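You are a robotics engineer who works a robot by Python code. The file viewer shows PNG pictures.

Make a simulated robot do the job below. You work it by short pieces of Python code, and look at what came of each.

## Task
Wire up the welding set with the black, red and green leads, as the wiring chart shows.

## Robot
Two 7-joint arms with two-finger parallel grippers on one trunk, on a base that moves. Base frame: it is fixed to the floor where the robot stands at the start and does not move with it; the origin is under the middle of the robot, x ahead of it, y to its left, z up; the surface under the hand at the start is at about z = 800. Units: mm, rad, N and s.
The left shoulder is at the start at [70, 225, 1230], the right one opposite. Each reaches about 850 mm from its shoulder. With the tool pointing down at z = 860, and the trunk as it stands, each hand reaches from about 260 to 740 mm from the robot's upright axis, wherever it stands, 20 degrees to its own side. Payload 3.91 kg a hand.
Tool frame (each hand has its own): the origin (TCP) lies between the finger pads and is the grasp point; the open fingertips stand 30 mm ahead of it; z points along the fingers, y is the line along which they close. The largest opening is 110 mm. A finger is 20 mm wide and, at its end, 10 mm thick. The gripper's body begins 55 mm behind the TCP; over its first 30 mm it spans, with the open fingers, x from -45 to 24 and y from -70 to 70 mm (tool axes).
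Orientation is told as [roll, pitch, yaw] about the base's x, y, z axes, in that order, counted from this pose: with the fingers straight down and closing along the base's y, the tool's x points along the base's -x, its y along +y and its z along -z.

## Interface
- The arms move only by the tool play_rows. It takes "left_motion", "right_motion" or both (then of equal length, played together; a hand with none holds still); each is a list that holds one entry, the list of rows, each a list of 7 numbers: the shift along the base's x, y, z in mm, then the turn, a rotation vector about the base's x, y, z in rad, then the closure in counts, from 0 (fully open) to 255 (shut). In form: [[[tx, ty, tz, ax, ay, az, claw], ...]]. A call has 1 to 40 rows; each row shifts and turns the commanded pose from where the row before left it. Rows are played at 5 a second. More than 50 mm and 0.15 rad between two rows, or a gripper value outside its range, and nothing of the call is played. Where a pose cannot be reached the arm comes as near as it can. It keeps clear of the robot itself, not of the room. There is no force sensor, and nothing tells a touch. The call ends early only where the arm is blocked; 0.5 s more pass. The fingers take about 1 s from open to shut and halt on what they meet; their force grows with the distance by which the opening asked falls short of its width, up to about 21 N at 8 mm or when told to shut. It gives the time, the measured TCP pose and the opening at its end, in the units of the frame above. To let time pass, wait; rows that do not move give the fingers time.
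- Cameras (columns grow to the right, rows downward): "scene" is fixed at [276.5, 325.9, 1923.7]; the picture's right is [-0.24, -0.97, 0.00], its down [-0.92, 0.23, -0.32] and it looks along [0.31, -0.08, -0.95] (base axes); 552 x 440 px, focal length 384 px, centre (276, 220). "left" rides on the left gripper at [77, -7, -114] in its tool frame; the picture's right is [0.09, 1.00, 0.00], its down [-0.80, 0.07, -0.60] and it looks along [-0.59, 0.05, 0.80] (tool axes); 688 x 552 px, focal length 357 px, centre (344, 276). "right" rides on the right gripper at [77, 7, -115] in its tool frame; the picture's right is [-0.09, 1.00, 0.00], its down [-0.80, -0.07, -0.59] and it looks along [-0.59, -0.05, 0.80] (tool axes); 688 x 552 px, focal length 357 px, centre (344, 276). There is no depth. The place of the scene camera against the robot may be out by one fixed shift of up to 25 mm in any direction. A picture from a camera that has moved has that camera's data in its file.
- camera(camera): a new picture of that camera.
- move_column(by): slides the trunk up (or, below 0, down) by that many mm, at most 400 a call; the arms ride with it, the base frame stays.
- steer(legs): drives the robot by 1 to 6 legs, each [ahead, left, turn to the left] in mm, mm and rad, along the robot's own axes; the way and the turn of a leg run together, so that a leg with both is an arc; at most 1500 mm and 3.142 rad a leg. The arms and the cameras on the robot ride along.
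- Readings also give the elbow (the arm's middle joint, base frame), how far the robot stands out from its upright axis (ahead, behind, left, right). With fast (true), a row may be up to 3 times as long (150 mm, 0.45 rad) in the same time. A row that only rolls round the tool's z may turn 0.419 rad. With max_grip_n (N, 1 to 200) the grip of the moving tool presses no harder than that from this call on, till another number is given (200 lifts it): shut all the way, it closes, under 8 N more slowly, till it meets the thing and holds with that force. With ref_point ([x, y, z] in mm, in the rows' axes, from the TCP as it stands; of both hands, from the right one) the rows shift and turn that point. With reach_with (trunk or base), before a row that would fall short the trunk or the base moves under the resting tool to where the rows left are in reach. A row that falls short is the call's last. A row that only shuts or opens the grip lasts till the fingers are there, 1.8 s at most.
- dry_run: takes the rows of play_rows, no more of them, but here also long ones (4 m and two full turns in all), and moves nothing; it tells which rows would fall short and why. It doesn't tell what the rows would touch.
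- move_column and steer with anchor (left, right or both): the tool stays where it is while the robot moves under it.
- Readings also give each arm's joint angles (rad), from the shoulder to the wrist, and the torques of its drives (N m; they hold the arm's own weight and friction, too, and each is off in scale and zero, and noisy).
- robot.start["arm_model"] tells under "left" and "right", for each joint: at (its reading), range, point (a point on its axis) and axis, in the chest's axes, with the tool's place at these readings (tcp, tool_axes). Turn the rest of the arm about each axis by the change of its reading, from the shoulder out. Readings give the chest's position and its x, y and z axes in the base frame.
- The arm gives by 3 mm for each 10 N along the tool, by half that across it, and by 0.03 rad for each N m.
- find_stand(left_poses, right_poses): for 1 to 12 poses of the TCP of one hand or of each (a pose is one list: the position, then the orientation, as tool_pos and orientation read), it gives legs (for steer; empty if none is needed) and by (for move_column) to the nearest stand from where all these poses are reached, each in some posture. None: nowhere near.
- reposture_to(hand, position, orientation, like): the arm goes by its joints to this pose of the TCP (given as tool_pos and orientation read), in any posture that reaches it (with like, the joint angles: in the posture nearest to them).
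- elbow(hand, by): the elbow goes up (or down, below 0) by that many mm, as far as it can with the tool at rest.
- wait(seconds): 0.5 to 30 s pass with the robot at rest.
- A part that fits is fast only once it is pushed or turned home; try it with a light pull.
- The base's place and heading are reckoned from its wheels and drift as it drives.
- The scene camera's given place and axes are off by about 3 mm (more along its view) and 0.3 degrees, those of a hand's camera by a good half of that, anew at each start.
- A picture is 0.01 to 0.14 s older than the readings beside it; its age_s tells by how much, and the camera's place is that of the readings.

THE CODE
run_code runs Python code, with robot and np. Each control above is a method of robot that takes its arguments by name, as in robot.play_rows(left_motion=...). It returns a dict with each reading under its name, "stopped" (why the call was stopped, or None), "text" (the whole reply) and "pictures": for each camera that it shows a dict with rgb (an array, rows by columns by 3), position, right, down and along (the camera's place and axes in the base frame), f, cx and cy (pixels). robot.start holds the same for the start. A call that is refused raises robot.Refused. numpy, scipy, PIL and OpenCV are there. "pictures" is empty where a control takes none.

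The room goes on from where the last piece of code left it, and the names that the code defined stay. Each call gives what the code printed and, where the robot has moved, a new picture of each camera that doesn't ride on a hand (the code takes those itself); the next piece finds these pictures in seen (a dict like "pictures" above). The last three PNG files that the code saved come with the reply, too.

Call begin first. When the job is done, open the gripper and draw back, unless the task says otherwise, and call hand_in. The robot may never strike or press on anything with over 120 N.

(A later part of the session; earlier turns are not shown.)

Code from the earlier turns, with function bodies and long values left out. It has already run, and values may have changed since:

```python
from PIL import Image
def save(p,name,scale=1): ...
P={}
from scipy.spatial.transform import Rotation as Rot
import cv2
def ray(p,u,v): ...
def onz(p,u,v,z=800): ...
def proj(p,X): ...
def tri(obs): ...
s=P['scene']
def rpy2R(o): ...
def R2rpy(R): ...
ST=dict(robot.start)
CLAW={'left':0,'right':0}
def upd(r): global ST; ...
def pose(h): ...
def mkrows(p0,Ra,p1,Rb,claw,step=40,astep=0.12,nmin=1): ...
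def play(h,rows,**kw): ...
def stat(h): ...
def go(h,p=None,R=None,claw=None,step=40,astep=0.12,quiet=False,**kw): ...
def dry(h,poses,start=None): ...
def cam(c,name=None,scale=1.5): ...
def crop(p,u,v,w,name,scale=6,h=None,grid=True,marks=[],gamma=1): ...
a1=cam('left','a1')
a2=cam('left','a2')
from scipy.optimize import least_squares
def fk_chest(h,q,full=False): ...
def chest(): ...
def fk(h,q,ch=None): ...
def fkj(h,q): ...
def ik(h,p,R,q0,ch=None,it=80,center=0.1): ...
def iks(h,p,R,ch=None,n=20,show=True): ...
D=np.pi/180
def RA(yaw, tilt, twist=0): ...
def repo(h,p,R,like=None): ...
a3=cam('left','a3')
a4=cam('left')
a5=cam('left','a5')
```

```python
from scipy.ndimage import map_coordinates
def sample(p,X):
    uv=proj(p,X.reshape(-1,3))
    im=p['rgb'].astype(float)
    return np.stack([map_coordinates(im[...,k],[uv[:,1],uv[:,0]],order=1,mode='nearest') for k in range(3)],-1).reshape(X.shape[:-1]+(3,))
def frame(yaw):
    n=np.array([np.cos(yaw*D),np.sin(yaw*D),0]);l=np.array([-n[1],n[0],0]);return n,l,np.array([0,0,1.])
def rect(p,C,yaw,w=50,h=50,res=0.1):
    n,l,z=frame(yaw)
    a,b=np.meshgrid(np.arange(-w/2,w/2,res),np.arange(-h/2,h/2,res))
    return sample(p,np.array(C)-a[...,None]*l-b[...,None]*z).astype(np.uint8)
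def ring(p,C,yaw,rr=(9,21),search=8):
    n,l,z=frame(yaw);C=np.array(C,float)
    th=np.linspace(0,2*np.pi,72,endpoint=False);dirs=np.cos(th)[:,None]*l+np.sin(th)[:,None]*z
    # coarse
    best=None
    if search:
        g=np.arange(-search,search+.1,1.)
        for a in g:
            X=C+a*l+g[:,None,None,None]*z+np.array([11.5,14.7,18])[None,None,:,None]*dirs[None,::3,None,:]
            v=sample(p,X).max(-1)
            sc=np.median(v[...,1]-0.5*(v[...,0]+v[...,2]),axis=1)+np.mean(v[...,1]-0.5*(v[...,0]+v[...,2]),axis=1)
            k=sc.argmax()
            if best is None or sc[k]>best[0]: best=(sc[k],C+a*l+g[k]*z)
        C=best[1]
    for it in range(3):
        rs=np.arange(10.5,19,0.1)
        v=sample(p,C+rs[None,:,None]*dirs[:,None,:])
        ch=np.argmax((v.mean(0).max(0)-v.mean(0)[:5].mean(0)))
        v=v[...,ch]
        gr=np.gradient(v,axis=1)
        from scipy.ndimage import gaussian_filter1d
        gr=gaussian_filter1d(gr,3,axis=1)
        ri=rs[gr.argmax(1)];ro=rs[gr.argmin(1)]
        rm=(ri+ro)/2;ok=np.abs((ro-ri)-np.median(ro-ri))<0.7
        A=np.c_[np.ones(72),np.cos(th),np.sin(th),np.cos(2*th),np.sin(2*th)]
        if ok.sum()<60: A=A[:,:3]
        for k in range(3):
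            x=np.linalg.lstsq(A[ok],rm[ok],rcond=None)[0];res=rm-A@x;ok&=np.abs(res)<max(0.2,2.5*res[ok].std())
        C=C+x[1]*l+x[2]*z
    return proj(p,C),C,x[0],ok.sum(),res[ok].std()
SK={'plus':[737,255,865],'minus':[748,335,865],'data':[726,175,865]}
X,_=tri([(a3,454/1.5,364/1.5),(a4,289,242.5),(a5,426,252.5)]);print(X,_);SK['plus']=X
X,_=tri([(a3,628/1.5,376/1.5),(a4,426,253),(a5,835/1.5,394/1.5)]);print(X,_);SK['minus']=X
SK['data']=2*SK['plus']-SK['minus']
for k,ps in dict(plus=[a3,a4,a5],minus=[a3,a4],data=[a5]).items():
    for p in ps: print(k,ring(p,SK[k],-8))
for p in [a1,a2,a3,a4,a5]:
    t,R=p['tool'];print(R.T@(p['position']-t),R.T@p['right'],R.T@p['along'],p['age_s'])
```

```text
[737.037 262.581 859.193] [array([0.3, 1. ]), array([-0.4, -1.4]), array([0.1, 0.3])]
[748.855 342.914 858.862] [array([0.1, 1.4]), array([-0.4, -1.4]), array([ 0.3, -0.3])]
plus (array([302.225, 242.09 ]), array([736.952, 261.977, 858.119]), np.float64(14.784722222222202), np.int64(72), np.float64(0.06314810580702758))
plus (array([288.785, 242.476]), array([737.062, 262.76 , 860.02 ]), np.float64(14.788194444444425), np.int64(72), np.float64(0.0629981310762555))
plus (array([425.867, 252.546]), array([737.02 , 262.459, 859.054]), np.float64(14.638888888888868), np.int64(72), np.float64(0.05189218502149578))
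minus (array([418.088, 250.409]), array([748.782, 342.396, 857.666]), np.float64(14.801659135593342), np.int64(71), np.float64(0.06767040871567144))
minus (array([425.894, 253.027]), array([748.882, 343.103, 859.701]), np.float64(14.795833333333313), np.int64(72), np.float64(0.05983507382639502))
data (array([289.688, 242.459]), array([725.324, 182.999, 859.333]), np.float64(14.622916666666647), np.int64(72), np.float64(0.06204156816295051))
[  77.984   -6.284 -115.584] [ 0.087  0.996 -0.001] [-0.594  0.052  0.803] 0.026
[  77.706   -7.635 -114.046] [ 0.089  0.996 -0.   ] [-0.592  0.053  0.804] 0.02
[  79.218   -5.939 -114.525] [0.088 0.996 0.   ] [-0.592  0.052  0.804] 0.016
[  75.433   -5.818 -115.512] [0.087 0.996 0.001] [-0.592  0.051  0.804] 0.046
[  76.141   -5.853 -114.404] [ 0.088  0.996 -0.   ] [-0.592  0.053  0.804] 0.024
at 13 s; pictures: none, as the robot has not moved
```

```python
stat('left')
for i in range(2):
    upd(robot.wait(seconds=0.5));stat('left');print(ST['chest position'])
    r=robot.camera(camera='left');print(r.keys())
    p=r['pictures']['left'];t,R=pose('left');print(p['position'],R.T@(p['position']-t),R.T@p['along'],ring(p,SK['plus'],-8,search=0)[:2])
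for d in ([0,0,10],[0,0,-10],[-10,0,0],[10,0,0]):
    play('left',[d+[0,0,0,0]]);stat('left')
    upd(robot.wait(seconds=0.5));stat('left')
    p=cam('left');t,R=pose('left');print(p['position'],R.T@(p['position']-t),R.T@p['along'],ring(p,SK['plus'],-8,search=0)[:2])
```

```text
left pos [662.3, 219.3, 883.9] ori [0.002, -0.735, -0.135] gap 110.1 q [0.904, 0.799, -1.08, 1.492, -0.668, -0.609, 1.557] elb [251.5, 429.3, 1096.7] t 13.1
left pos [661.7, 220.8, 884.5] ori [0.0, -0.735, -0.135] gap 110.1 q [0.904, 0.799, -1.08, 1.491, -0.668, -0.607, 1.557] elb [251.5, 429.3, 1096.7] t 13.6
[5.6, 1.0, 1226.6]
dict_keys(['stopped', 'text', 'taken', 'pictures'])
[527.8 233.8 918.1] [  77.194   -5.14  -115.073] [-0.592  0.053  0.804] (array([424.725, 252.152]), array([737.287, 264.364, 858.715]))
left pos [661.7, 220.9, 884.6] ori [0.0, -0.735, -0.135] gap 110.1 q [0.904, 0.799, -1.08, 1.491, -0.668, -0.607, 1.557] elb [251.5, 429.3, 1096.7] t 14.1
[5.5, 1.1, 1226.6]
dict_keys(['stopped', 'text', 'taken', 'pictures'])
[527.8 233.9 918.1] [  77.261   -5.14  -114.999] [-0.592  0.053  0.804] (array([424.547, 251.967]), array([737.281, 264.321, 858.649]))
left pos [661.5, 222.6, 894.7] ori [0.002, -0.735, -0.135] gap 110.1 q [0.923, 0.81, -1.089, 1.504, -0.689, -0.607, 1.581] elb [250.4, 428.9, 1106.6] t 14.9
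left pos [661.3, 222.7, 894.9] ori [0.0, -0.735, -0.135] gap 110.1 q [0.922, 0.81, -1.087, 1.506, -0.689, -0.607, 1.581] elb [250.4, 428.9, 1106.6] t 15.4
[528.3 233.2 928.6] [  76.215   -7.496 -114.324] [-0.592  0.053  0.804] (array([423.972, 236.285]), array([737.108, 263.091, 859.407]))
left pos [662.3, 221.4, 884.3] ori [0.002, -0.735, -0.135] gap 110.1 q [0.909, 0.805, -1.098, 1.492, -0.658, -0.602, 1.56] elb [250.7, 428.7, 1103.0] t 16.1
left pos [662.1, 222.0, 884.0] ori [0.0, -0.735, -0.135] gap 110.1 q [0.909, 0.803, -1.098, 1.487, -0.656, -0.6, 1.559] elb [247.7, 428.1, 1103.9] t 16.6
[528.1 234.7 918.8] [  76.432   -5.451 -116.003] [-0.593  0.051  0.804] (array([423.662, 252.101]), array([737.262, 264.181, 859.589]))
left pos [652.6, 221.2, 884.4] ori [0.0, -0.735, -0.135] gap 110.1 q [0.892, 0.827, -1.094, 1.534, -0.656, -0.616, 1.574] elb [242.5, 432.5, 1098.8] t 17.3
left pos [652.3, 221.1, 884.5] ori [0.0, -0.735, -0.135] gap 110.1 q [0.892, 0.827, -1.094, 1.536, -0.656, -0.616, 1.574] elb [242.5, 432.5, 1098.8] t 17.8
[517.8 233.3 918.9] [  77.018   -6.013 -115.993] [-0.593  0.053  0.803] (array([421.931, 256.208]), array([737.173, 263.55 , 859.566]))
left pos [661.8, 220.7, 885.0] ori [0.0, -0.735, -0.136] gap 110.1 q [0.906, 0.801, -1.091, 1.491, -0.66, -0.606, 1.559] elb [250.0, 427.6, 1098.4] t 18.6
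left pos [661.8, 220.8, 884.8] ori [0.0, -0.735, -0.135] gap 110.1 q [0.906, 0.801, -1.091, 1.491, -0.66, -0.606, 1.559] elb [250.0, 427.6, 1098.4] t 19.1
[528.3 233.7 919.4] [  76.219   -5.185 -115.54 ] [-0.592  0.053  0.805] (array([424.628, 251.371]), array([737.258, 264.153, 859.439]))
at 19 s; pictures: scene
```

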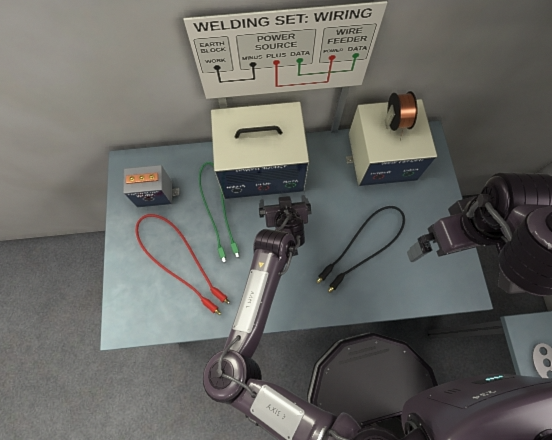

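```python
print(onz(s,1252/2.5,792/2.5),onz(s,1290/2.5,940/2.5))
sol=iks('right',[490,-200,1020],RA(-8,35))
sol=iks('right',[590,-120,890],RA(-8,40))
```

```text
[ 209.27  -316.235  800.   ] [  54.85  -289.688  800.   ]
  q [ 0.11  0.13 -0.14  2.28 -0.14 -1.78  0.43] margin 0.22 elbow [ 124. -262.  937.]
  q [ 0.26  0.48 -0.5   2.26  0.72 -1.82  0.05] margin 0.19 elbow [ 160. -357.  974.]
  q [ 1.96  0.9  -1.95  2.21 -1.28 -0.45  2.98] margin 0.03 elbow [ 262. -448. 1301.]
  q [ 0.55  0.48 -0.75  1.7  -0.65 -1.27  1.56] margin 0.74 elbow [ 228. -353. 1007.]
  q [ 0.9   0.58 -1.13  1.65 -0.98 -1.09  2.16] margin 0.48 elbow [ 282. -376. 1076.]
  q [ 0.23 -0.08 -0.46  1.66  0.94 -1.14 -0.39] margin 0.32 elbow [ 159. -193.  945.]
at 19 s; pictures: none, as the robot has not moved
```

```python
print(ik('right',[490,-200,1000],RA(-8,30),[0.7,0.7,-1.0,2.1,-0.8,-1.3,1.9],center=0.02)[:3])
repo('right',[490,-200,1000],RA(-8,30),[0.8,0.9,-1.0,2.1,-1.0,-1.1,2.1])
dry('right',[([590,-120,890],RA(-8,40))])
```

```text
(array([ 0.162, -0.242,  0.156,  2.19 , -0.869, -1.882,  0.728]), np.float64(3.2689743003654874e-13), np.float64(0.12493002542817866))
right pos [489.7, -200.8, 1001.2] ori [0.003, -0.523, -0.14] gap 110.1 q [1.719, 0.93, -1.693, 2.147, -1.396, -0.442, 2.902] elb [261.9, -454.9, 1254.6] t 22.3
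every row is in reach
at 22 s; pictures: scene
```

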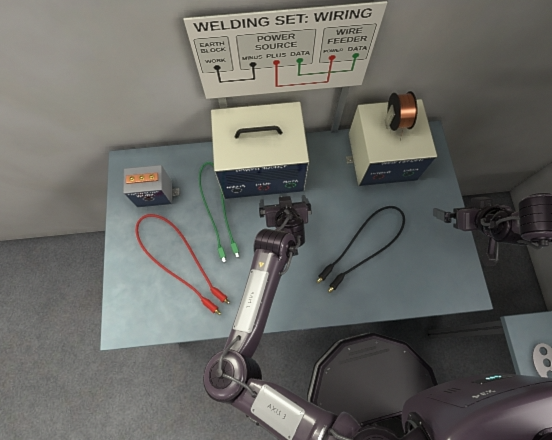

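```python
def settle(t=0.5): upd(robot.wait(seconds=t))
go('right',[590,-110,890],RA(-8,40));settle()
b1=cam('right','b1')
go('right',[570,-140,930],RA(10,30));settle()
b2=cam('right','b2')
```

```text
right pos [590.0, -108.6, 888.8] ori [-0.002, -0.697, -0.144] gap 110.1 q [1.477, 0.504, -1.855, 1.644, -0.986, -0.768, 2.733] elb [340.2, -350.4, 1198.9] t 24.3
  err [ 0.   1.4 -1.2] [-0.001  0.001 -0.006]
right pos [570.6, -140.2, 929.6] ori [-0.005, -0.529, 0.181] gap 110.1 q [1.6, 0.735, -1.827, 1.787, -0.97, -0.428, 2.353] elb [306.5, -411.8, 1235.0] t 26.1
  err [ 0.6 -0.2 -0.4] [-0.003 -0.006  0.004]
at 27 s; pictures: scene, b1.png, b2.png
```

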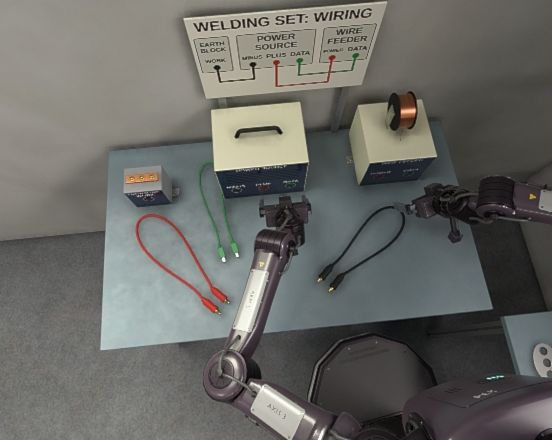

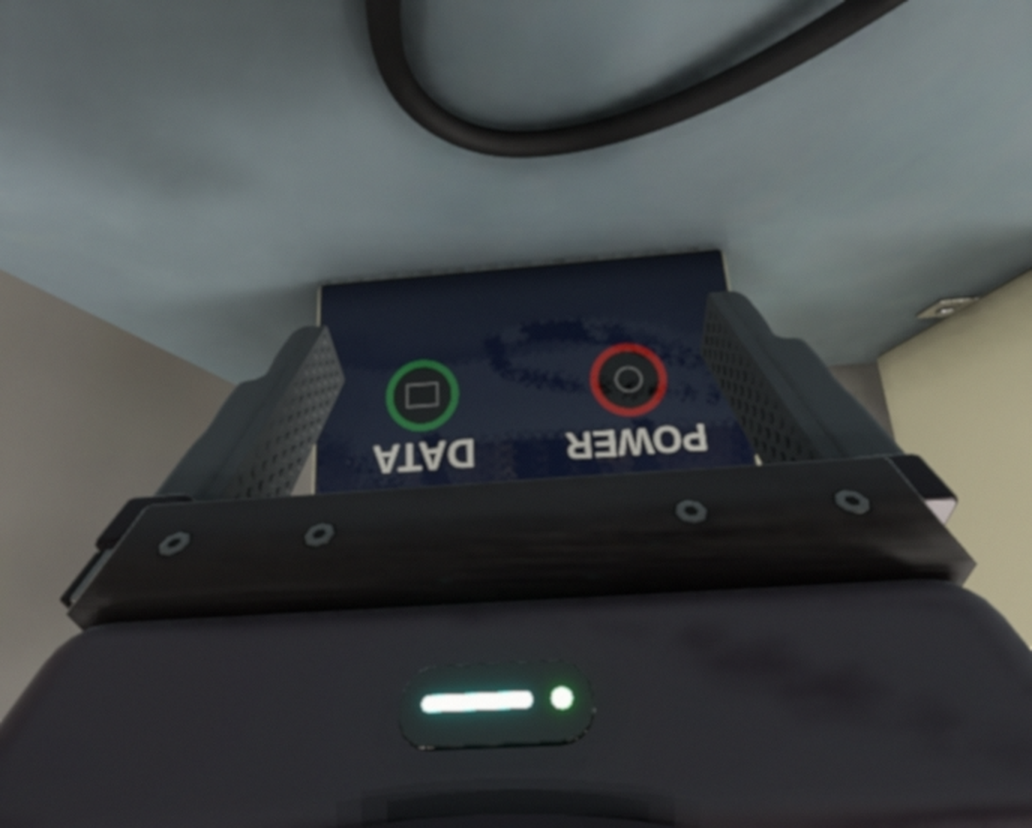

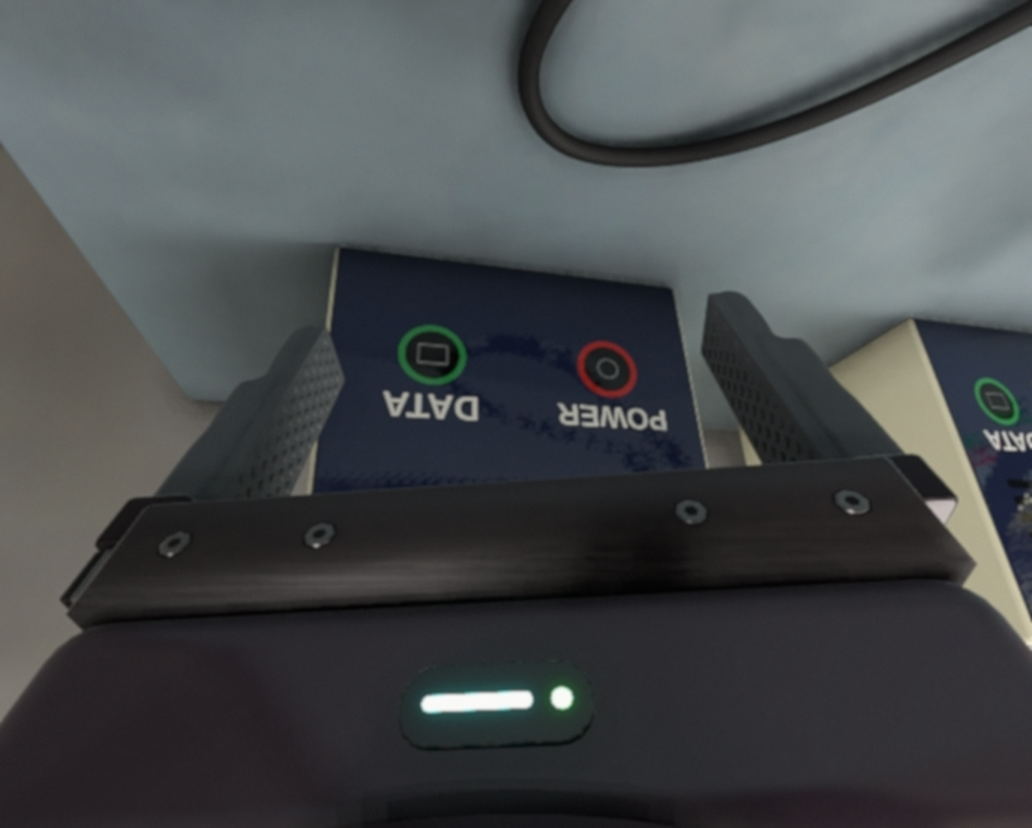

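```python
X,_=tri([(b1,628/1.5,379/1.5),(b2,606/1.5,369/1.5)]);print(X,_);SK['power']=X
X,_=tri([(b1,422/1.5,395/1.5),(b2,432/1.5,355/1.5)]);print(X,_);SK['wdata']=X
for k in ['power','wdata']:
    for p in [b1,b2]: print(k,ring(p,SK[k],-8))
go('left',[560,300,900],RA(-8,40))
go('left',[555,400,870],RA(0,40));settle()
a6=cam('left','a6')
dry('left',[([570,350,870],RA(70,40))])
```

```text
[691.234 -78.367 859.031] [array([-0.1, -0.1]), array([0.1, 0.1])]
[ 677.542 -168.43   859.83 ] [array([0.2, 0.2]), array([-0.1, -0.2])]
power (array([418.417, 252.417]), array([691.221, -78.457, 858.901]), np.float64(14.829166666666648), np.int64(72), np.float64(0.04995025123587295))
power (array([404.435, 245.364]), array([691.287, -77.985, 858.364]), np.float64(14.768749999999981), np.int64(72), np.float64(0.07175854483267136))
wdata (array([280.998, 262.908]), array([ 677.493, -168.782,  859.371]), np.float64(14.760416666666648), np.int64(72), np.float64(0.045556113777311696))
wdata (array([287.915, 235.727]), array([ 677.545, -168.412,  859.217]), np.float64(14.69374999999998), np.int64(72), np.float64(0.05752961794083667))
left pos [559.0, 301.2, 901.1] ori [0.004, -0.699, -0.145] gap 110.1 q [0.747, 1.22, -1.03, 1.871, -0.665, -0.506, 1.669] elb [160.7, 500.0, 1155.8] t 27.8
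  err [-1.   1.2  1.1] [ 0.003 -0.001 -0.003]
left pos [556.8, 399.5, 869.5] ori [-0.002, -0.693, 0.004] gap 110.1 q [0.648, 1.325, -1.028, 1.735, -0.52, -0.389, 1.646] elb [133.3, 511.1, 1165.4] t 29.0
  err [ 1.8 -0.5 -0.5] [-0.002  0.005  0.003]
every row is in reach
at 29 s; pictures: scene, a6.png
```

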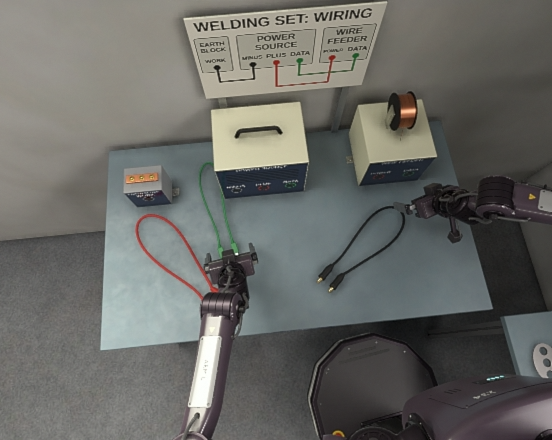

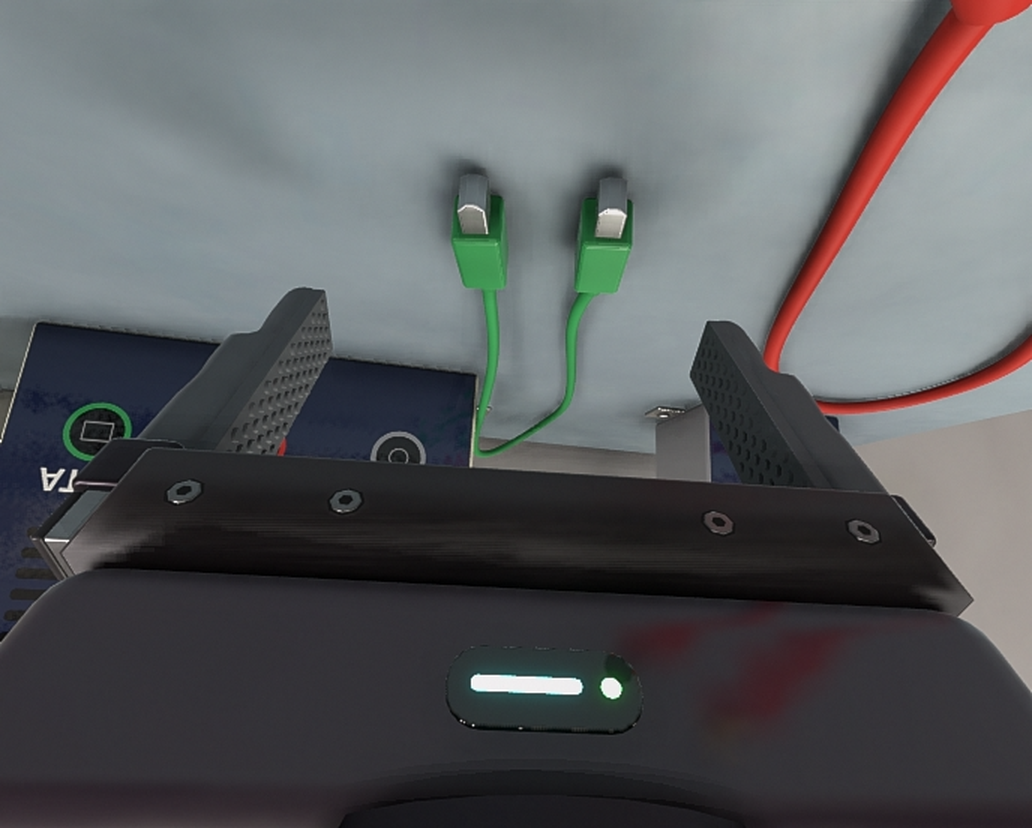

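```python
crop(a6,360,160,140,'c6',7,h=100)
go('left',[560,365,890],RA(35,40))
go('left',[572,365,865],RA(75,40));settle()
a7=cam('left','a7')
```

```text
crop c6 origin 290 110 scale 7
left pos [559.9, 363.7, 892.1] ori [0.006, -0.707, 0.603] gap 110.1 q [0.745, 1.038, -0.96, 1.738, -0.998, -1.014, 2.395] elb [191.9, 476.5, 1127.4] t 33.3
  err [-0.1 -1.3  2.1] [ 0.009 -0.005 -0.004]
left pos [570.8, 364.8, 862.4] ori [-0.004, -0.694, 1.312] gap 110.1 q [0.581, 0.442, -0.342, 1.257, -1.302, -1.714, 2.709] elb [237.2, 347.3, 1022.5] t 35.8
  err [-1.2 -0.2 -2.6] [-0.005 -0.002  0.   ]
at 36 s; pictures: scene, c6.png, a7.png
```

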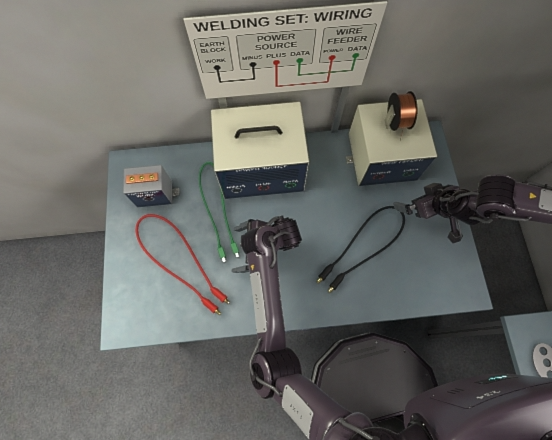

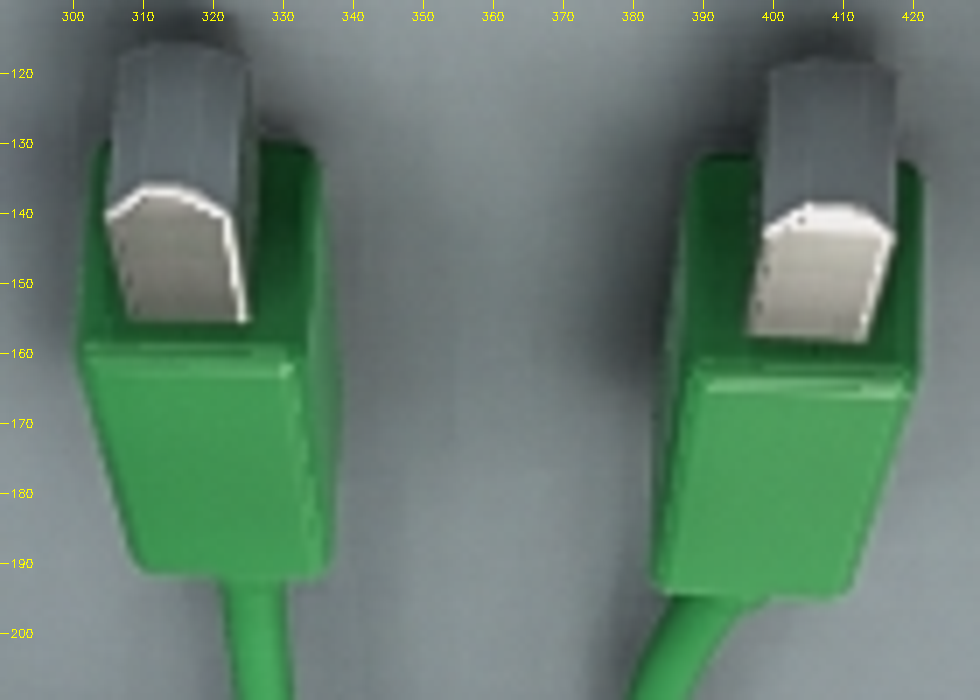

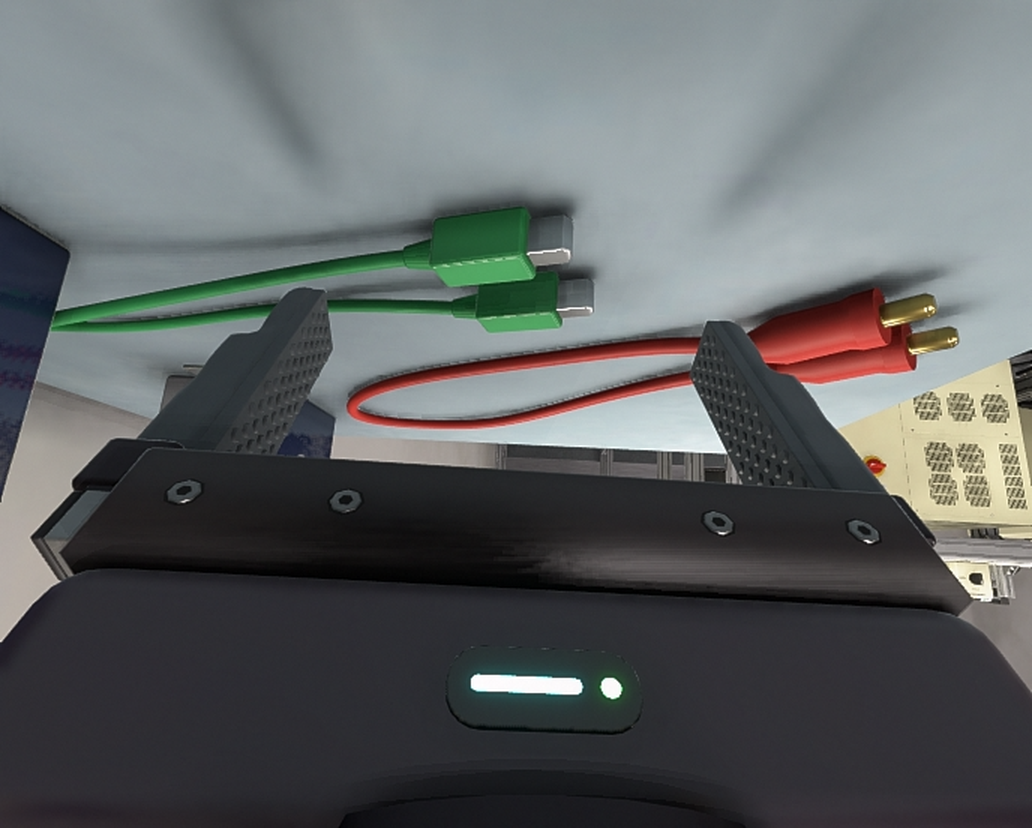

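```python
crop(a7,335,180,140,'c7',7,h=100)
crop(a7,570,222,160,'c8',6,h=90)
save({'rgb':rect(a5,SK['data'],-8.3,40,40,0.05)},'rd.png')
```

```text
crop c7 origin 265 130 scale 7
crop c8 origin 490 177 scale 6
at 36 s; pictures: c7.png, c8.png, rd.png
```

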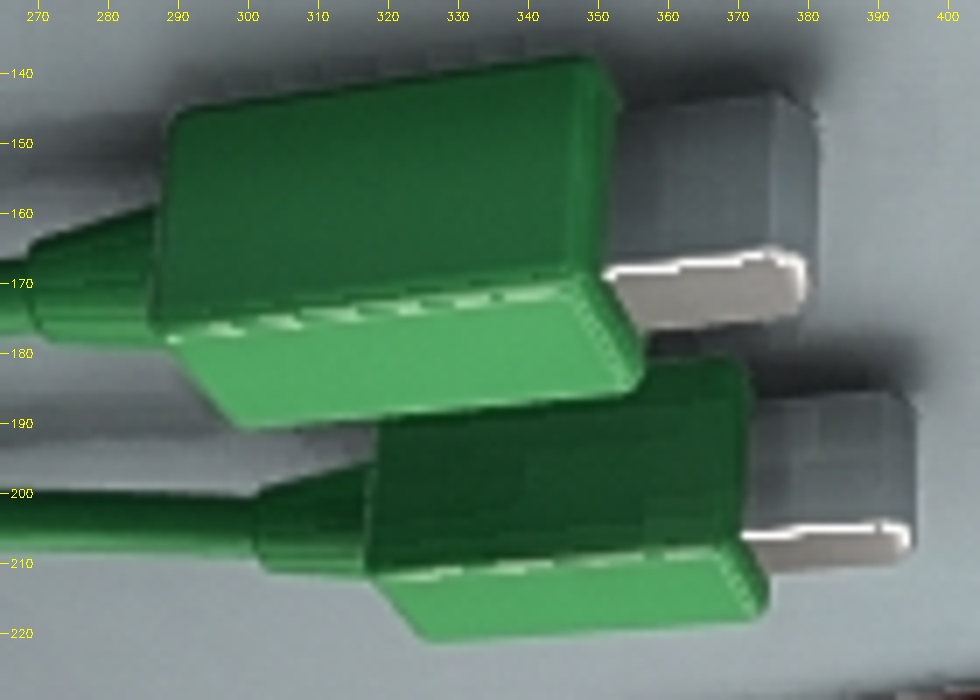

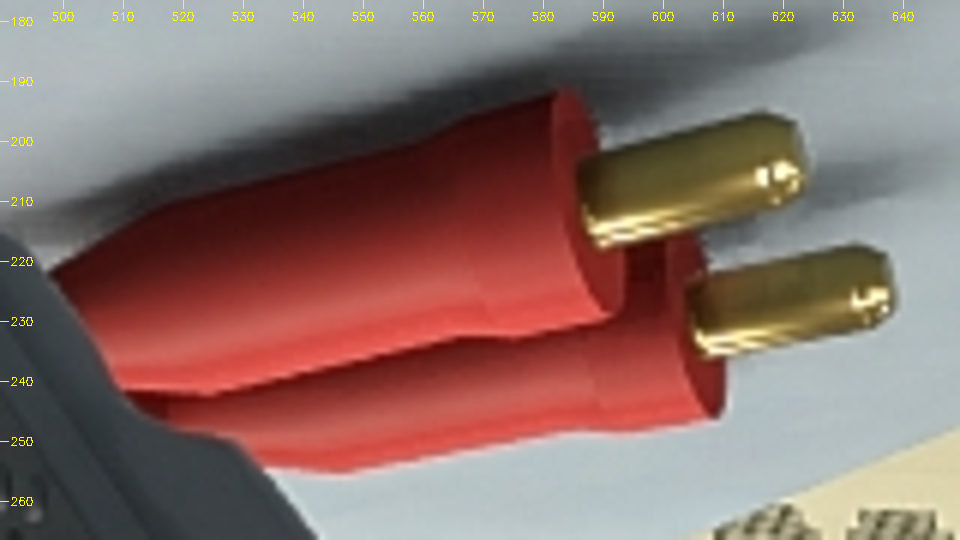

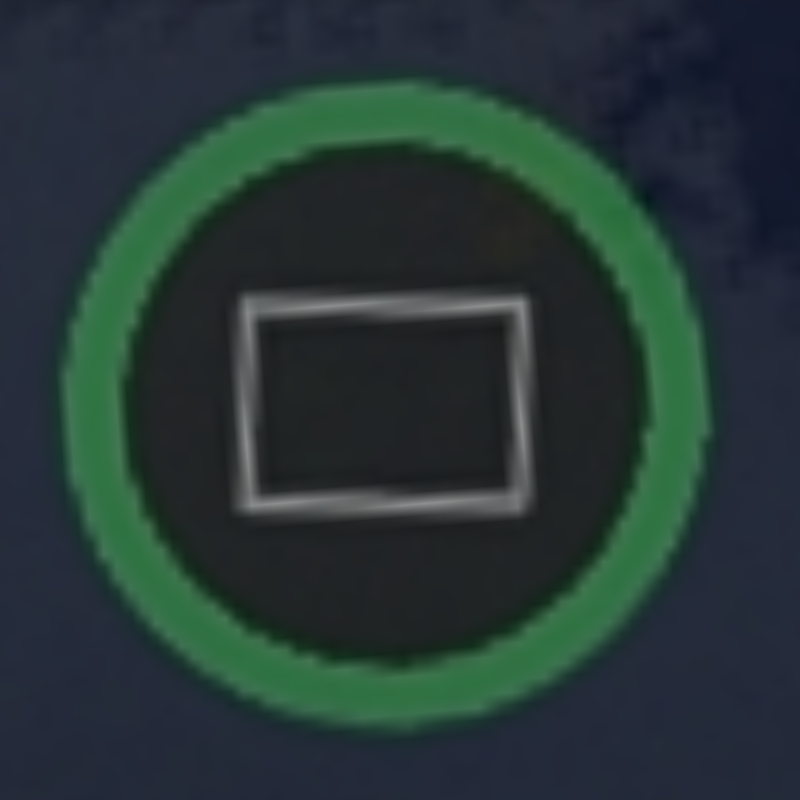

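```python
from scipy.spatial import ConvexHull
from scipy.ndimage import gaussian_filter
def boxpts(a0,a1,w,t,c):
    P_=[]
    for a,da in((a0,1),(a1,-1)):
        for sw in(1,-1):
            for st in(1,-1):
                for d in ([0,1,1],[1,0,1],[1,1,0],[.3,.3,1],[.3,1,.3],[1,.3,.3]):
                    P_.append([a+da*c*d[0],sw*(w/2-c*d[1]),st*(t/2-c*d[2])])
    return np.array(P_)
def rev(prof,n=32):
    th=np.linspace(0,2*np.pi,n,endpoint=False)
    return np.concatenate([np.c_[np.full(n,a),r*np.cos(th),r*np.sin(th)] for a,r in prof])
def rectloft(prof):
    return np.array([[a,sw*w/2,st*t/2] for a,w,t in prof for sw in(1,-1) for st in(1,-1)])
def usb_model(d):
    L,W,T,NL,NW,NT=d
    return [('col',boxpts(-L,0,W,T,1.2)),('metal',rectloft([(0,NW,NT),(NL-2.5,NW,NT),(NL,NW-2,NT-4.5)])),('col',rev([(-L,4.6),(-L-9,3.2)],12))]
def rnd_model(d):
    RC,LC,RB,LB,LT,RT,PL,PR=d
    return [('col',rev([(0,RC),(-LC*0.7,RC),(-LC,RB)])),('col',rev([(-LC,RB),(-LB,RB),(-LT,RT)])),('metal',rev([(0,PR),(PL-2.5,PR),(PL,PR-2.2)]))]
def feat(p,kind):
    key='f_'+kind
    if key not in p:
        im=p['rgb'].astype(float);R_,G_,B_=im[...,0],im[...,1],im[...,2];S=R_+G_+B_+30
        if kind=='green': f=(G_-(R_+B_)/2)/(S**0.5)/4
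        elif kind=='red': f=(R_-(G_+B_)/2)/(S**0.5)/8
        elif kind=='black': f=-np.log(im.mean(-1)+15)
        elif kind=='brass': f=((R_+G_)/2-B_)/(S**0.5)/4*np.clip(2-3*(R_-G_)/(R_+5),0,1)
        elif kind=='steel': f=np.log(im.mean(-1)+15)
        p[key]=f
    return p[key]
def place(pts,T): return pts@T[1].T+T[0]
def hull2(p,pts):
    uv=proj(p,pts);H=ConvexHull(uv);return uv[H.vertices],H.equations
def edges(p,parts,T,colk,metk,rng_=4,thr=0.05,mask=None,use=None):
    Hs=[hull2(p,place(pts,T)) for k,pts in parts];out=[]
    for i,(k,pts) in enumerate(parts):
        kind=colk if k=='col' else metk
        if kind is None or (use is not None and i not in use): out.append(np.zeros((0,2)));continue
        V,E=Hs[i];V2=np.r_[V,V[:1]];seg=np.linalg.norm(np.diff(V2,axis=0),axis=1);cs=np.r_[0,np.cumsum(seg)]
        ss=np.arange(0,cs[-1],1.5);j=np.searchsorted(cs,ss,side='right')-1
        tg=(V2[j+1]-V2[j])/seg[j,None];X=V2[j]+tg*(ss-cs[j])[:,None];N=np.c_[tg[:,1],-tg[:,0]]
        ok=np.ones(len(X),bool)
        for m,(Vm,Em) in enumerate(Hs):
            if m!=i: ok&=(np.c_[X+N*0.3,np.ones(len(X))]@Em.T).max(1)>(0.0 if parts[m][0]==k else 1.5)
        ok&=(X[:,0]>5)&(X[:,0]<p['rgb'].shape[1]-5)&(X[:,1]>5)&(X[:,1]<p['rgb'].shape[0]-5)
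        if mask is not None: ok&=mask(X)
        X,N=X[ok],N[ok];o=np.arange(-rng_,rng_+.01,0.1)
        if len(X)==0: out.append(X);continue
        Q=X[:,None]+o[None,:,None]*N[:,None]
        f=feat(p,kind)
        g=map_coordinates(f,[Q[...,1]-0.7*N[:,None,1],Q[...,0]-0.7*N[:,None,0]],order=1)-map_coordinates(f,[Q[...,1]+0.7*N[:,None,1],Q[...,0]+0.7*N[:,None,0]],order=1)
        if kind=='steel': g=np.abs(g)
        kk=g.argmax(1);good=(g.max(1)>thr)&(kk>0)&(kk<len(o)-1)
        out.append(Q[np.arange(len(X)),kk][good])
    return out
def resid(p,parts,T,E):
    r=[]
    for (k,pts),e in zip(parts,E):
        if len(e): r.append((np.c_[e,np.ones(len(e))]@hull2(p,place(pts,T))[1].T).max(1))
    return np.concatenate(r) if r else np.zeros(0)
def shifted(p,d):
    q=dict(p);q['position']=np.array(p['position'])+d;return q
def fit(pics,x0,mk,colk,metk,prior=None,sh=0.7,its=(6,4,2,2),masks=None,use=None,verbose=True):
    # mk(x,i)->(parts,T)
    n=len(x0);x=np.r_[x0,np.zeros(3*len(pics))]
    for rg in its:
        Es=[edges(shifted(p,x[n+3*i:n+3*i+3]),*mk(x[:n],i),colk,metk,rg,mask=masks[i] if masks else None,use=use) for i,p in enumerate(pics)]
        def F(y):
            r=[resid(shifted(p,y[n+3*i:n+3*i+3]),*mk(y[:n],i),Es[i]) for i,p in enumerate(pics)]
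            r=np.concatenate(r);sc=max(0.5,rg/4);r=np.sign(r)*sc*np.sqrt(np.log1p((r/sc)**2))
            return np.r_[r,y[n:]/sh,(y[:n]-x0)/prior if prior is not None else []]
        o=least_squares(F,x,diff_step=None,x_scale=1.0,max_nfev=15);x=o.x
    ps=[shifted(p,x[n+3*i:n+3*i+3]) for i,p in enumerate(pics)]
    if verbose:
        for i,p in enumerate(ps):
            r=resid(p,*mk(x[:n],i),Es[i]);print('  pic',p.get('id'),'n',len(r),'med|r| %.2f'%(np.median(np.abs(r)) if len(r) else -1),'shift',x[n+3*i:n+3*i+3])
    return x[:n],ps,Es
def overlay(p,parts,T,w=130,scale=5,E=None,gamma=1,extra=[]):
    c=proj(p,place(np.concatenate([q for k,q in parts]),T));u,v=(c.max(0)+c.min(0))/2
    u0,v0=int(round(u-w/2)),int(round(v-w/2))
    import io,contextlib
    with contextlib.redirect_stdout(io.StringIO()): a=crop(p,u,v,w,None,scale,gamma=gamma)
    for k,pts in parts:
        V=hull2(p,place(pts,T))[0]
        cv2.polylines(a,[((V-[u0,v0]+0.5)*scale*16).astype(np.int32)],True,(255,0,255),1,cv2.LINE_AA,4)
    for X in extra:
        V=proj(p,X);cv2.polylines(a,[((V-[u0,v0]+0.5)*scale*16).astype(np.int32)],True,(0,255,255),1,cv2.LINE_AA,4)
    if E is not None:
        for e in np.concatenate(E): cv2.circle(a,tuple(((e-[u0,v0]+0.5)*scale).astype(int).tolist()),1,(255,255,0),-1)
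    return a
def montage(ims,name,cols=3):
    while len(ims)%cols and len(ims)>cols: ims=ims+[np.zeros_like(ims[0])]
    Image.fromarray(np.concatenate([np.concatenate(ims[i:i+cols],1) for i in range(0,len(ims),cols)],0)).save(name+'.png')
def TT(x): return np.array(x[:3]),Rot.from_euler('xyz',np.array([x[5],x[4],x[3]])*D).as_matrix()  # x,y,z,yaw,pitch(down+),roll
print(onz(a2,311,197,809),onz(a2,315,246,809),onz(a2,384,196,809),onz(a2,382,246,809))
mk=lambda x,i:(usb_model(x[6:]),TT(x))
x0=np.r_[onz(a2,311,197,809),180,0,90,30,18,15,14,12,8]
xg1,ps,Es=fit([a2,a6,a7],x0,mk,'green','steel',prior=np.array([10,10,5,10,3,3,3,3,3,2,1,1]));print(xg1)
montage([overlay(p,*mk(xg1,0),E=E,w=120,scale=4) for p,E in zip(ps,Es)],'m')
x0=np.r_[onz(a2,384,196,809),180,0,90,30,18,15,14,12,8]
xg2,ps,Es=fit([a2,a6,a7],x0,mk,'green','steel',prior=np.array([10,10,5,10,3,3,3,3,3,2,1,1]));print(xg2)
montage([overlay(p,*mk(xg2,0),E=E,w=120,scale=4) for p,E in zip(ps,Es)],'m2')
```

```text
[571.575 384.979 809.   ] [603.598 388.506 809.   ] [567.435 425.757 809.   ] [600.056 429.591 809.   ]
  pic 1 n 133 med|r| 0.21 shift [ 0.314 -0.224  0.107]
  pic 11 n 128 med|r| 0.16 shift [-0.22   0.03   0.074]
  pic 12 n 172 med|r| 0.23 shift [-0.095  0.195 -0.203]
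[571.807 384.834 810.147 186.695  -0.054  90.218  30.995  17.602  15.25   13.302  12.099   7.543]
  pic 1 n 129 med|r| 0.23 shift [ 0.556 -0.229 -0.091]
  pic 11 n 129 med|r| 0.31 shift [-0.273  0.233  0.003]
  pic 12 n 117 med|r| 0.19 shift [-0.284 -0.002  0.071]
[567.73  425.403 809.906 186.39    0.263  87.915  31.011  17.107  15.268  13.533  11.745   7.726]
at 36 s; pictures: m.png, m2.png
```

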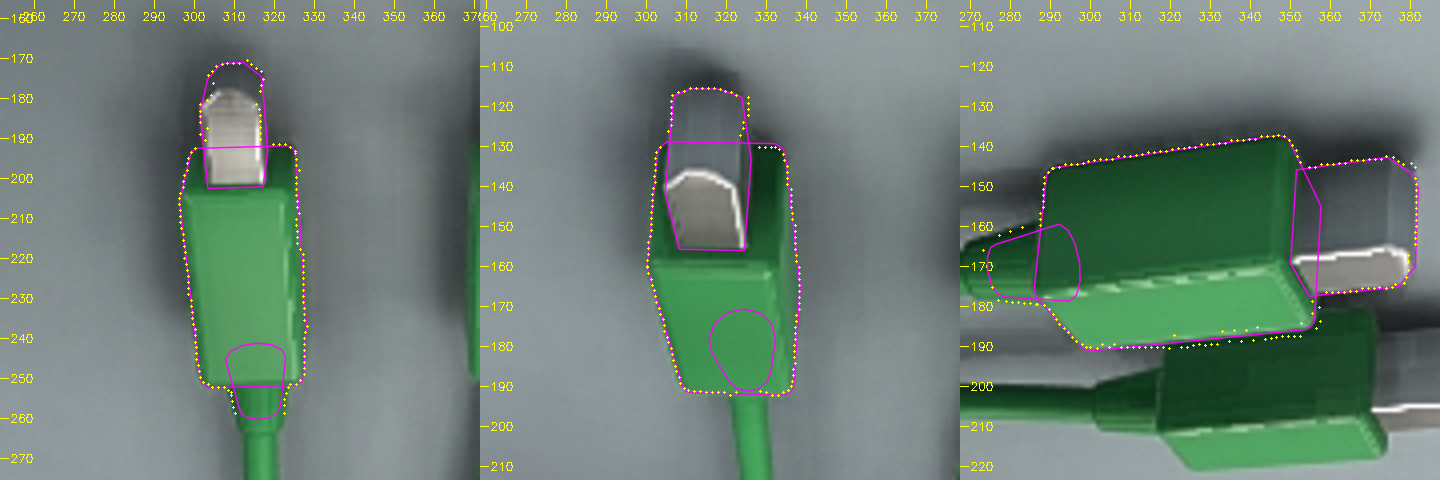

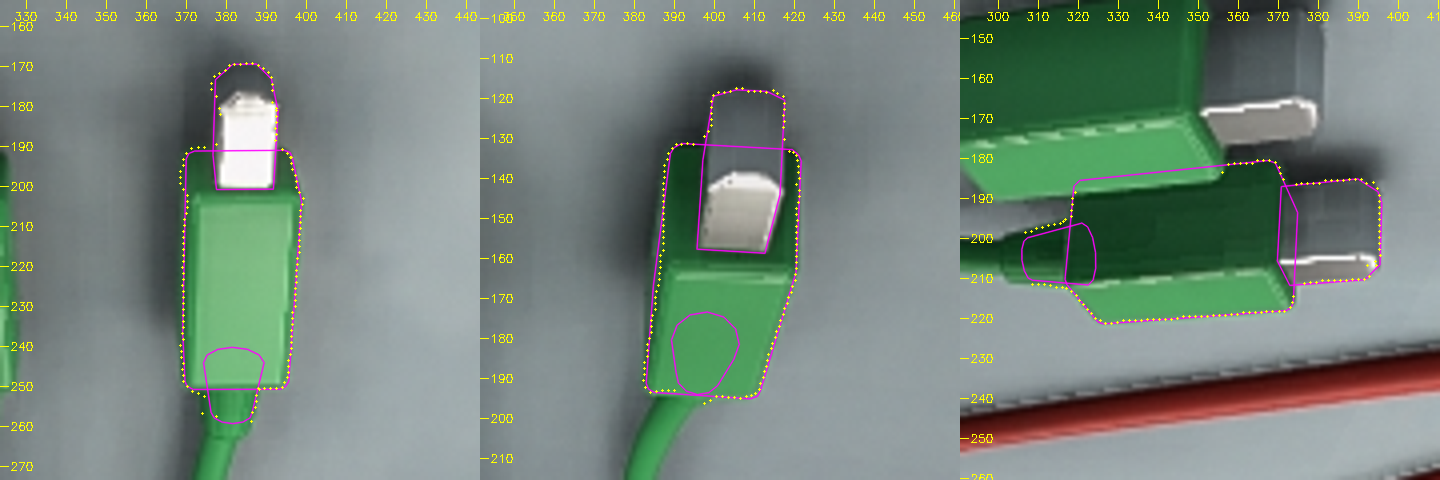

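```python
USB=[31,17.5,15.2,13.4,12,7.7]
def usb_model(d):
    L,W,T,NL,NW,NT=d
    return [('col',boxpts(-L,0,W,T,1.2)),('metal',rectloft([(0,NW,NT),(NL-2.5,NW,NT),(NL,NW-2,NT-4.5)])),('col',rev([(-L,5),(-L-10,3.4)],12))]
UM=usb_model(USB)
A=onz(a1,325.5,195,813);B=onz(a1,367,258,812);print(A,B,np.linalg.norm(A-B))
mk=lambda x,i:(rnd_model(x[6:]),TT(x))
x0=np.r_[A,np.arctan2(*(A-B)[[1,0]])/D,0,0,12,12,11,42,60,5,19,4.5]
xr1,ps,Es=fit([a1,a7],x0,mk,'red','brass',prior=np.array([10,10,5,10,3,1,2,3,2,5,5,2,3,1]),masks=[None,lambda X:(X[:,0]>512)&(X[:,1]<226)]);print(xr1)
montage([overlay(p,*mk(xr1,0),E=E,w=150,scale=4) for p,E in zip(ps,Es)],'m')
sc=robot.camera(camera='scene')['pictures']['scene']
# scene shift
obs=[((591,475),SK['minus']),((659,470),SK['plus']),((726,463),SK['data']),((946,441),SK['power']),((1020,435),SK['wdata'])]
o=least_squares(lambda d:np.r_[np.concatenate([proj(shifted(s,d),X)-(np.array(uv)+0.5)/2.5+0.5 for uv,X in obs]),d/50],np.zeros(3));print(o.x,o.fun);SSH=o.x
def sc_(p=None): return shifted(p or robot.camera(camera='scene')['pictures']['scene'],SSH)
s2=sc_(s)
def plen(pts): 
    X=np.array([onz(s2,(u+.5)/2.5-.5,(v+.5)/2.5-.5,804) for u,v in pts]);return np.linalg.norm(np.diff(X,axis=0),axis=1).sum(),X[[0,len(X)//2,-1]]
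print('red',plen([(505,745),(470,712),(410,672),(365,625),(343,580),(350,550),(378,537),(415,552),(455,597),(490,655),(528,718)]))
print('green',plen([(550,618),(535,560),(512,500),(500,450),(503,420),(520,407),(540,420),(555,470),(562,530),(583,607)]))
print('black',plen([(830,662),(865,625),(900,570),(940,530),(975,516),(1003,528),(1010,560),(985,602),(930,640),(858,688)]))
print('work',tri([(s2,371/2.5,495/2.5),(P['right'],996/1.5,431/1.5)]))
```

```text
[448.195 445.753 813.   ] [490.051 475.113 812.   ] 51.13588953487959
  pic 0 n 165 med|r| 0.19 shift [-0.091 -0.026  0.036]
  pic 12 n 112 med|r| 0.22 shift [ 0.086  0.034 -0.009]
[ 449.213  444.154  811.628 -143.385   -0.129   -0.02    10.745   11.113    9.858   36.978   60.135    3.583   15.964    4.356]
[  8.466  11.42  -17.693] [-0.163  0.564  0.015 -0.001  0.482  0.243 -0.413 -0.238  0.06  -0.578  0.169  0.228 -0.354]
red (np.float64(663.0471757938877), array([[473.893, 506.901, 804.   ],
       [749.494, 646.234, 804.   ],
       [497.541, 475.811, 804.   ]]))
green (np.float64(585.8000931756575), array([[607.158, 428.093, 804.   ],
       [888.964, 410.301, 804.   ],
       [610.842, 387.429, 804.   ]]))
black (np.float64(594.0513301600042), array([[ 475.863,  122.16 ,  804.   ],
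       [ 583.784, -130.635,  804.   ],
       [ 438.748,   99.605,  804.   ]]))
work (array([784.623, 598.337, 858.245]), [array([-0.2,  1. ]), array([-0.9,  1.3])])
at 36 s; pictures: m.png
```

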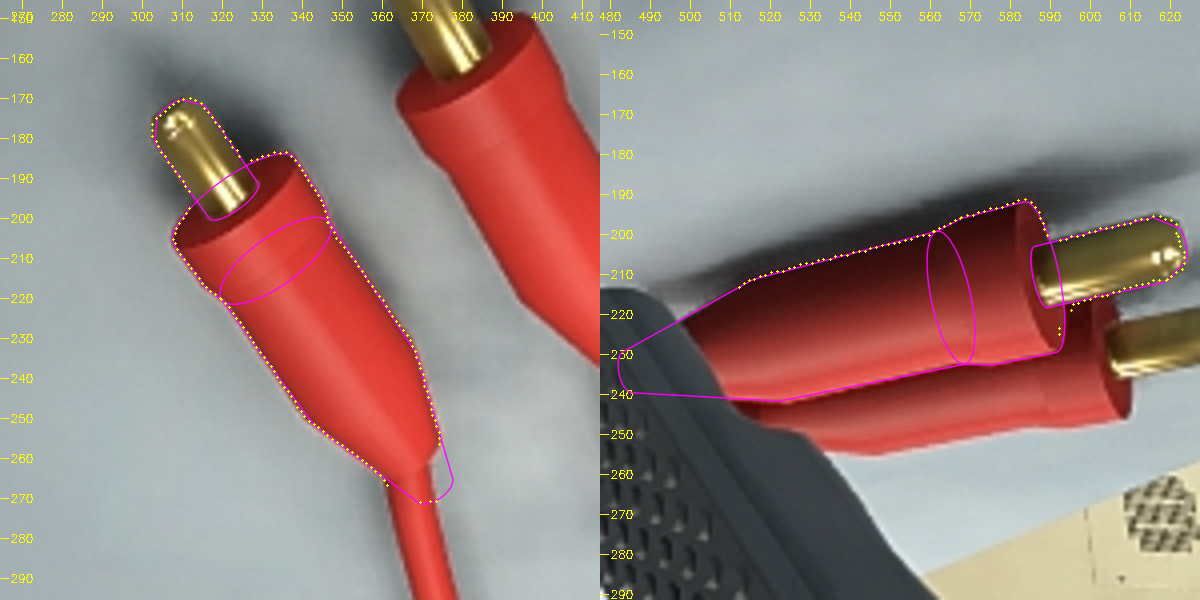

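```python
RND=[10.75,11.1,9.87,37,53,5.5,16,4.36];RM=rnd_model(RND)
SK['plus']=np.array([737.2,263.6,859.2]);SK['minus']=np.array([748.9,343.6,859.2]);SK['data']=np.array([725.5,183.6,859.2]);SK['work']=np.array([785,598,859.2])
CMD={h:pose(h) for h in['left','right']}
def play(h,rows,**kw):
    r=None
    for i in range(0,len(rows),40):
        r=upd(robot.play_rows(**{h+'_motion':[rows[i:i+40]]},**kw))
        p,R=CMD[h]
        for w in rows[i:i+40]: p=p+np.array(w[:3]);R=Rot.from_rotvec(w[3:6]).as_matrix()@R
        CMD[h]=(p,R)
        if r['stopped']: print('STOPPED',r['stopped']);CMD[h]=pose(h); break
    CLAW[h]=rows[-1][6]
    return r
def err(h):
    p1,R1=pose(h);return p1-CMD[h][0],Rot.from_matrix(R1@CMD[h][1].T).as_rotvec()/D
def path(h,poses,claw=None,step=40,astep=0.12,quiet=False,**kw):
    p0,Ra=CMD[h];rows=[]
    if claw is None: claw=CLAW[h]
    for p,R in poses:
        p=p0 if p is None else np.array(p,float);R=Ra if R is None else R
        rows+=mkrows(p0,Ra,p,R,claw,step,astep);p0,Ra=p,R
    r=play(h,rows,**kw)
    if not quiet: stat(h);print('  err',*err(h))
    if np.linalg.norm(err(h)[0])>6 or np.linalg.norm(err(h)[1])>3: print('  !! far from the aim');print(r['text'][:300])
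    return r
def go(h,p=None,R=None,claw=None,**kw): return path(h,[(p,R)],claw,**kw)
def rel(h,d,**kw): return go(h,CMD[h][0]+np.array(d,float),**kw)
def sync(h): settle();CMD[h]=pose(h)
def grip(h,gap=None,**kw):
    c=255 if gap is None else int(round(255*(1-gap/110)))
    r=play(h,[[0,0,0,0,0,0,c]],**kw);settle();print(h,'gap',ST[h+'_finger_gap']);return r
def repo(h,p,R,like=None):
    kw={} if like is None else {'like':[float(x) for x in like]}
    r=upd(robot.reposture_to(hand=h,position=[float(x) for x in p],orientation=[float(x) for x in R2rpy(R)],**kw))
    CMD[h]=(np.array(p,float),R)
    if r['stopped']: print('STOPPED',r['stopped']);CMD[h]=pose(h)
    stat(h);return r
def dry(h,poses):
    p0,Ra=CMD[h];rows=[]
    for p,R in poses:
        p=p0 if p is None else np.array(p,float);R=Ra if R is None else R
        rows+=mkrows(p0,Ra,p,R,CLAW[h],1e9,1e9);p0,Ra=p,R
    r=robot.dry_run(**{h+'_motion':[rows]})
    print(r['text']);return r
print('pick');iks('left',[571,385,834],RA(-173.3,0))
for ps in (0,-20):
    print('HO',ps);iks('left',[520,115,1015],RA(ps,0,-45));print(' r');iks('right',[490,85,1015],RA(ps,30,45))
print('ins');iks('right',[640,-163,880],RA(-8.3,30))
print(RA(0,0,-45)[:,2])
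```

```text
pick
  q [ 1.53 -0.09  2.09  1.    1.1   0.24  0.71] margin 0.31 elbow [ 373.  212. 1218.]
  q [ 0.61  0.18  0.48  1.04 -1.   -1.72 -2.52] margin 0.28 elbow [ 255.  286. 1009.]
  q [ 0.55  0.18  0.09  1.11  0.76 -1.73  2.33] margin 0.28 elbow [ 245.  279. 1000.]
  q [ 1.37  0.75 -1.74  0.94 -1.24  0.06 -1.24] margin 0.23 elbow [ 302.  412. 1191.]
HO 0
  q [ 1.47  0.94 -1.52  1.66 -0.98  0.51  2.43] margin 0.49 elbow [ 266.  453. 1222.]
  q [-1.08  2.33  0.75  1.74 -0.32  0.68  2.78] margin 0.07 elbow [ 270.  431. 1329.]
 r
  q [ 0.83  0.45 -0.97  1.95 -0.91 -0.72  2.51] margin 0.49 elbow [ 285. -341. 1059.]
  q [ 2.04  0.31 -2.28  2.   -0.19 -0.4  -2.98] margin 0.02 elbow [ 339. -305. 1357.]
HO -20
  q [ 1.69  0.74 -1.83  1.43 -1.05  0.84  2.09] margin 0.42 elbow [ 307.  410. 1264.]
 r
  q [ 0.48  0.23 -0.83  2.01 -0.52 -1.25  2.11] margin 0.51 elbow [ 221. -280.  983.]
  q [ 1.94  0.21 -2.07  2.   -0.68 -0.68 -2.51] margin 0.50 elbow [ 354. -271. 1337.]
  q [ 0.29  0.11 -0.81  2.02  0.04 -1.28  1.44] margin 0.49 elbow [ 173. -245.  956.]
  q [ 0.19 -0.03 -0.82  2.01  0.48 -1.25  0.91] margin 0.37 elbow [ 143. -202.  948.]
ins
  q [ 0.63  0.34 -0.52  1.37 -0.91 -1.2   1.5 ] margin 0.56 elbow [ 256. -319. 1019.]
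  q [ 1.44  0.53 -1.78  1.36 -0.96 -0.49  2.46] margin 0.51 elbow [ 339. -362. 1199.]
  q [ 0.4   0.1  -0.32  1.47  0.08 -1.35  0.38] margin 0.50 elbow [ 207. -249.  971.]
[ 0.    -0.707 -0.707]
at 36 s; pictures: none, as the robot has not moved
```

```python
W=[([550,380,940],RA(30,20)),([550,380,940],RA(-60,0)),([560,385,930],RA(-173.3,0)),([571,385,880],None)]
r=dry('left',W+[([571,385,834],None)])
if 'every row' in r['text']:
    path('left',W,claw=185);settle()
    a8=cam('left','a8')
```

```text
left hand would fall short: row 2, 3 (row 2: the arm would meet the robot's body; short by 0.0 mm and 1.449 rad; another posture of the arm reaches the last pose; with reach_with the robot looks for a place from which the rows are in reach)
at 36 s; pictures: scene
```

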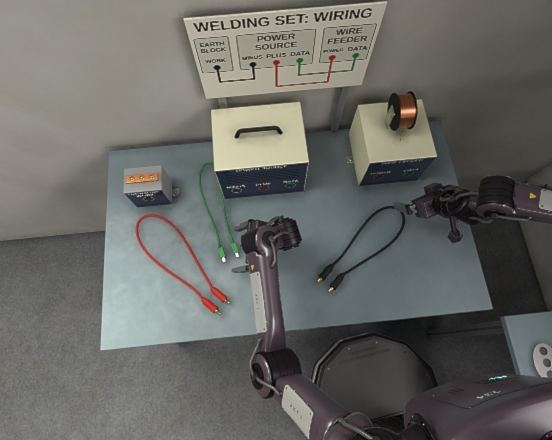

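```python
path('left',[([550,380,940],RA(30,20)),([540,380,940],RA(0,0))],claw=185)
upd(robot.elbow(hand='left',by=100));stat('left');print(err('left'))
W=[([550,380,940],RA(-60,0)),([560,385,930],RA(-173.3,0)),([571,385,880],None)]
r=dry('left',W+[([571,385,834],None)])
if 'every row' in r['text']:
    path('left',W,claw=185);settle()
    a8=cam('left','a8')
```

```text
left pos [548.4, 382.6, 940.8] ori [0.012, -0.3, 0.442] gap 30.1 q [0.552, -0.075, 0.689, 1.6, -1.257, -1.929, 0.977] elb [240.1, 215.7, 994.9] t 38.5
  err [8.4 2.6 0.8] [  4.47  -16.757  25.236]
  !! far from the aim
t: 38.5
left_tool_pos: [548.4, 382.6, 940.8]
left_orientation: [0.012, -0.3, 0.442]
left_finger_gap: 30.1
left_joint angles: [0.552, -0.075, 0.689, 1.6, -1.257, -1.929, 0.977]
left_joint torques: [14.65, 4.42, -2.88, 7.21, 0.13, 0.25, 0.11]
left_elbow: [240.1, 215.7, 994.9]
left hand out of reach, a
left pos [548.3, 382.1, 940.9] ori [0.013, -0.3, 0.443] gap 30.1 q [0.55, -0.073, 0.686, 1.602, -1.257, -1.929, 0.983] elb [241.2, 217.4, 997.3] t 39.0
(array([8.3, 2.1, 0.9]), array([  4.534, -16.743,  25.301]))
left hand would fall short: row 1, 2, 3, 4 (row 1: the arm would meet the robot's body; short by 10.0 mm and 1.03 rad; another posture of the arm reaches the last pose; with reach_with the robot looks for a place from which the rows are in reach)
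at 39 s; pictures: scene
```

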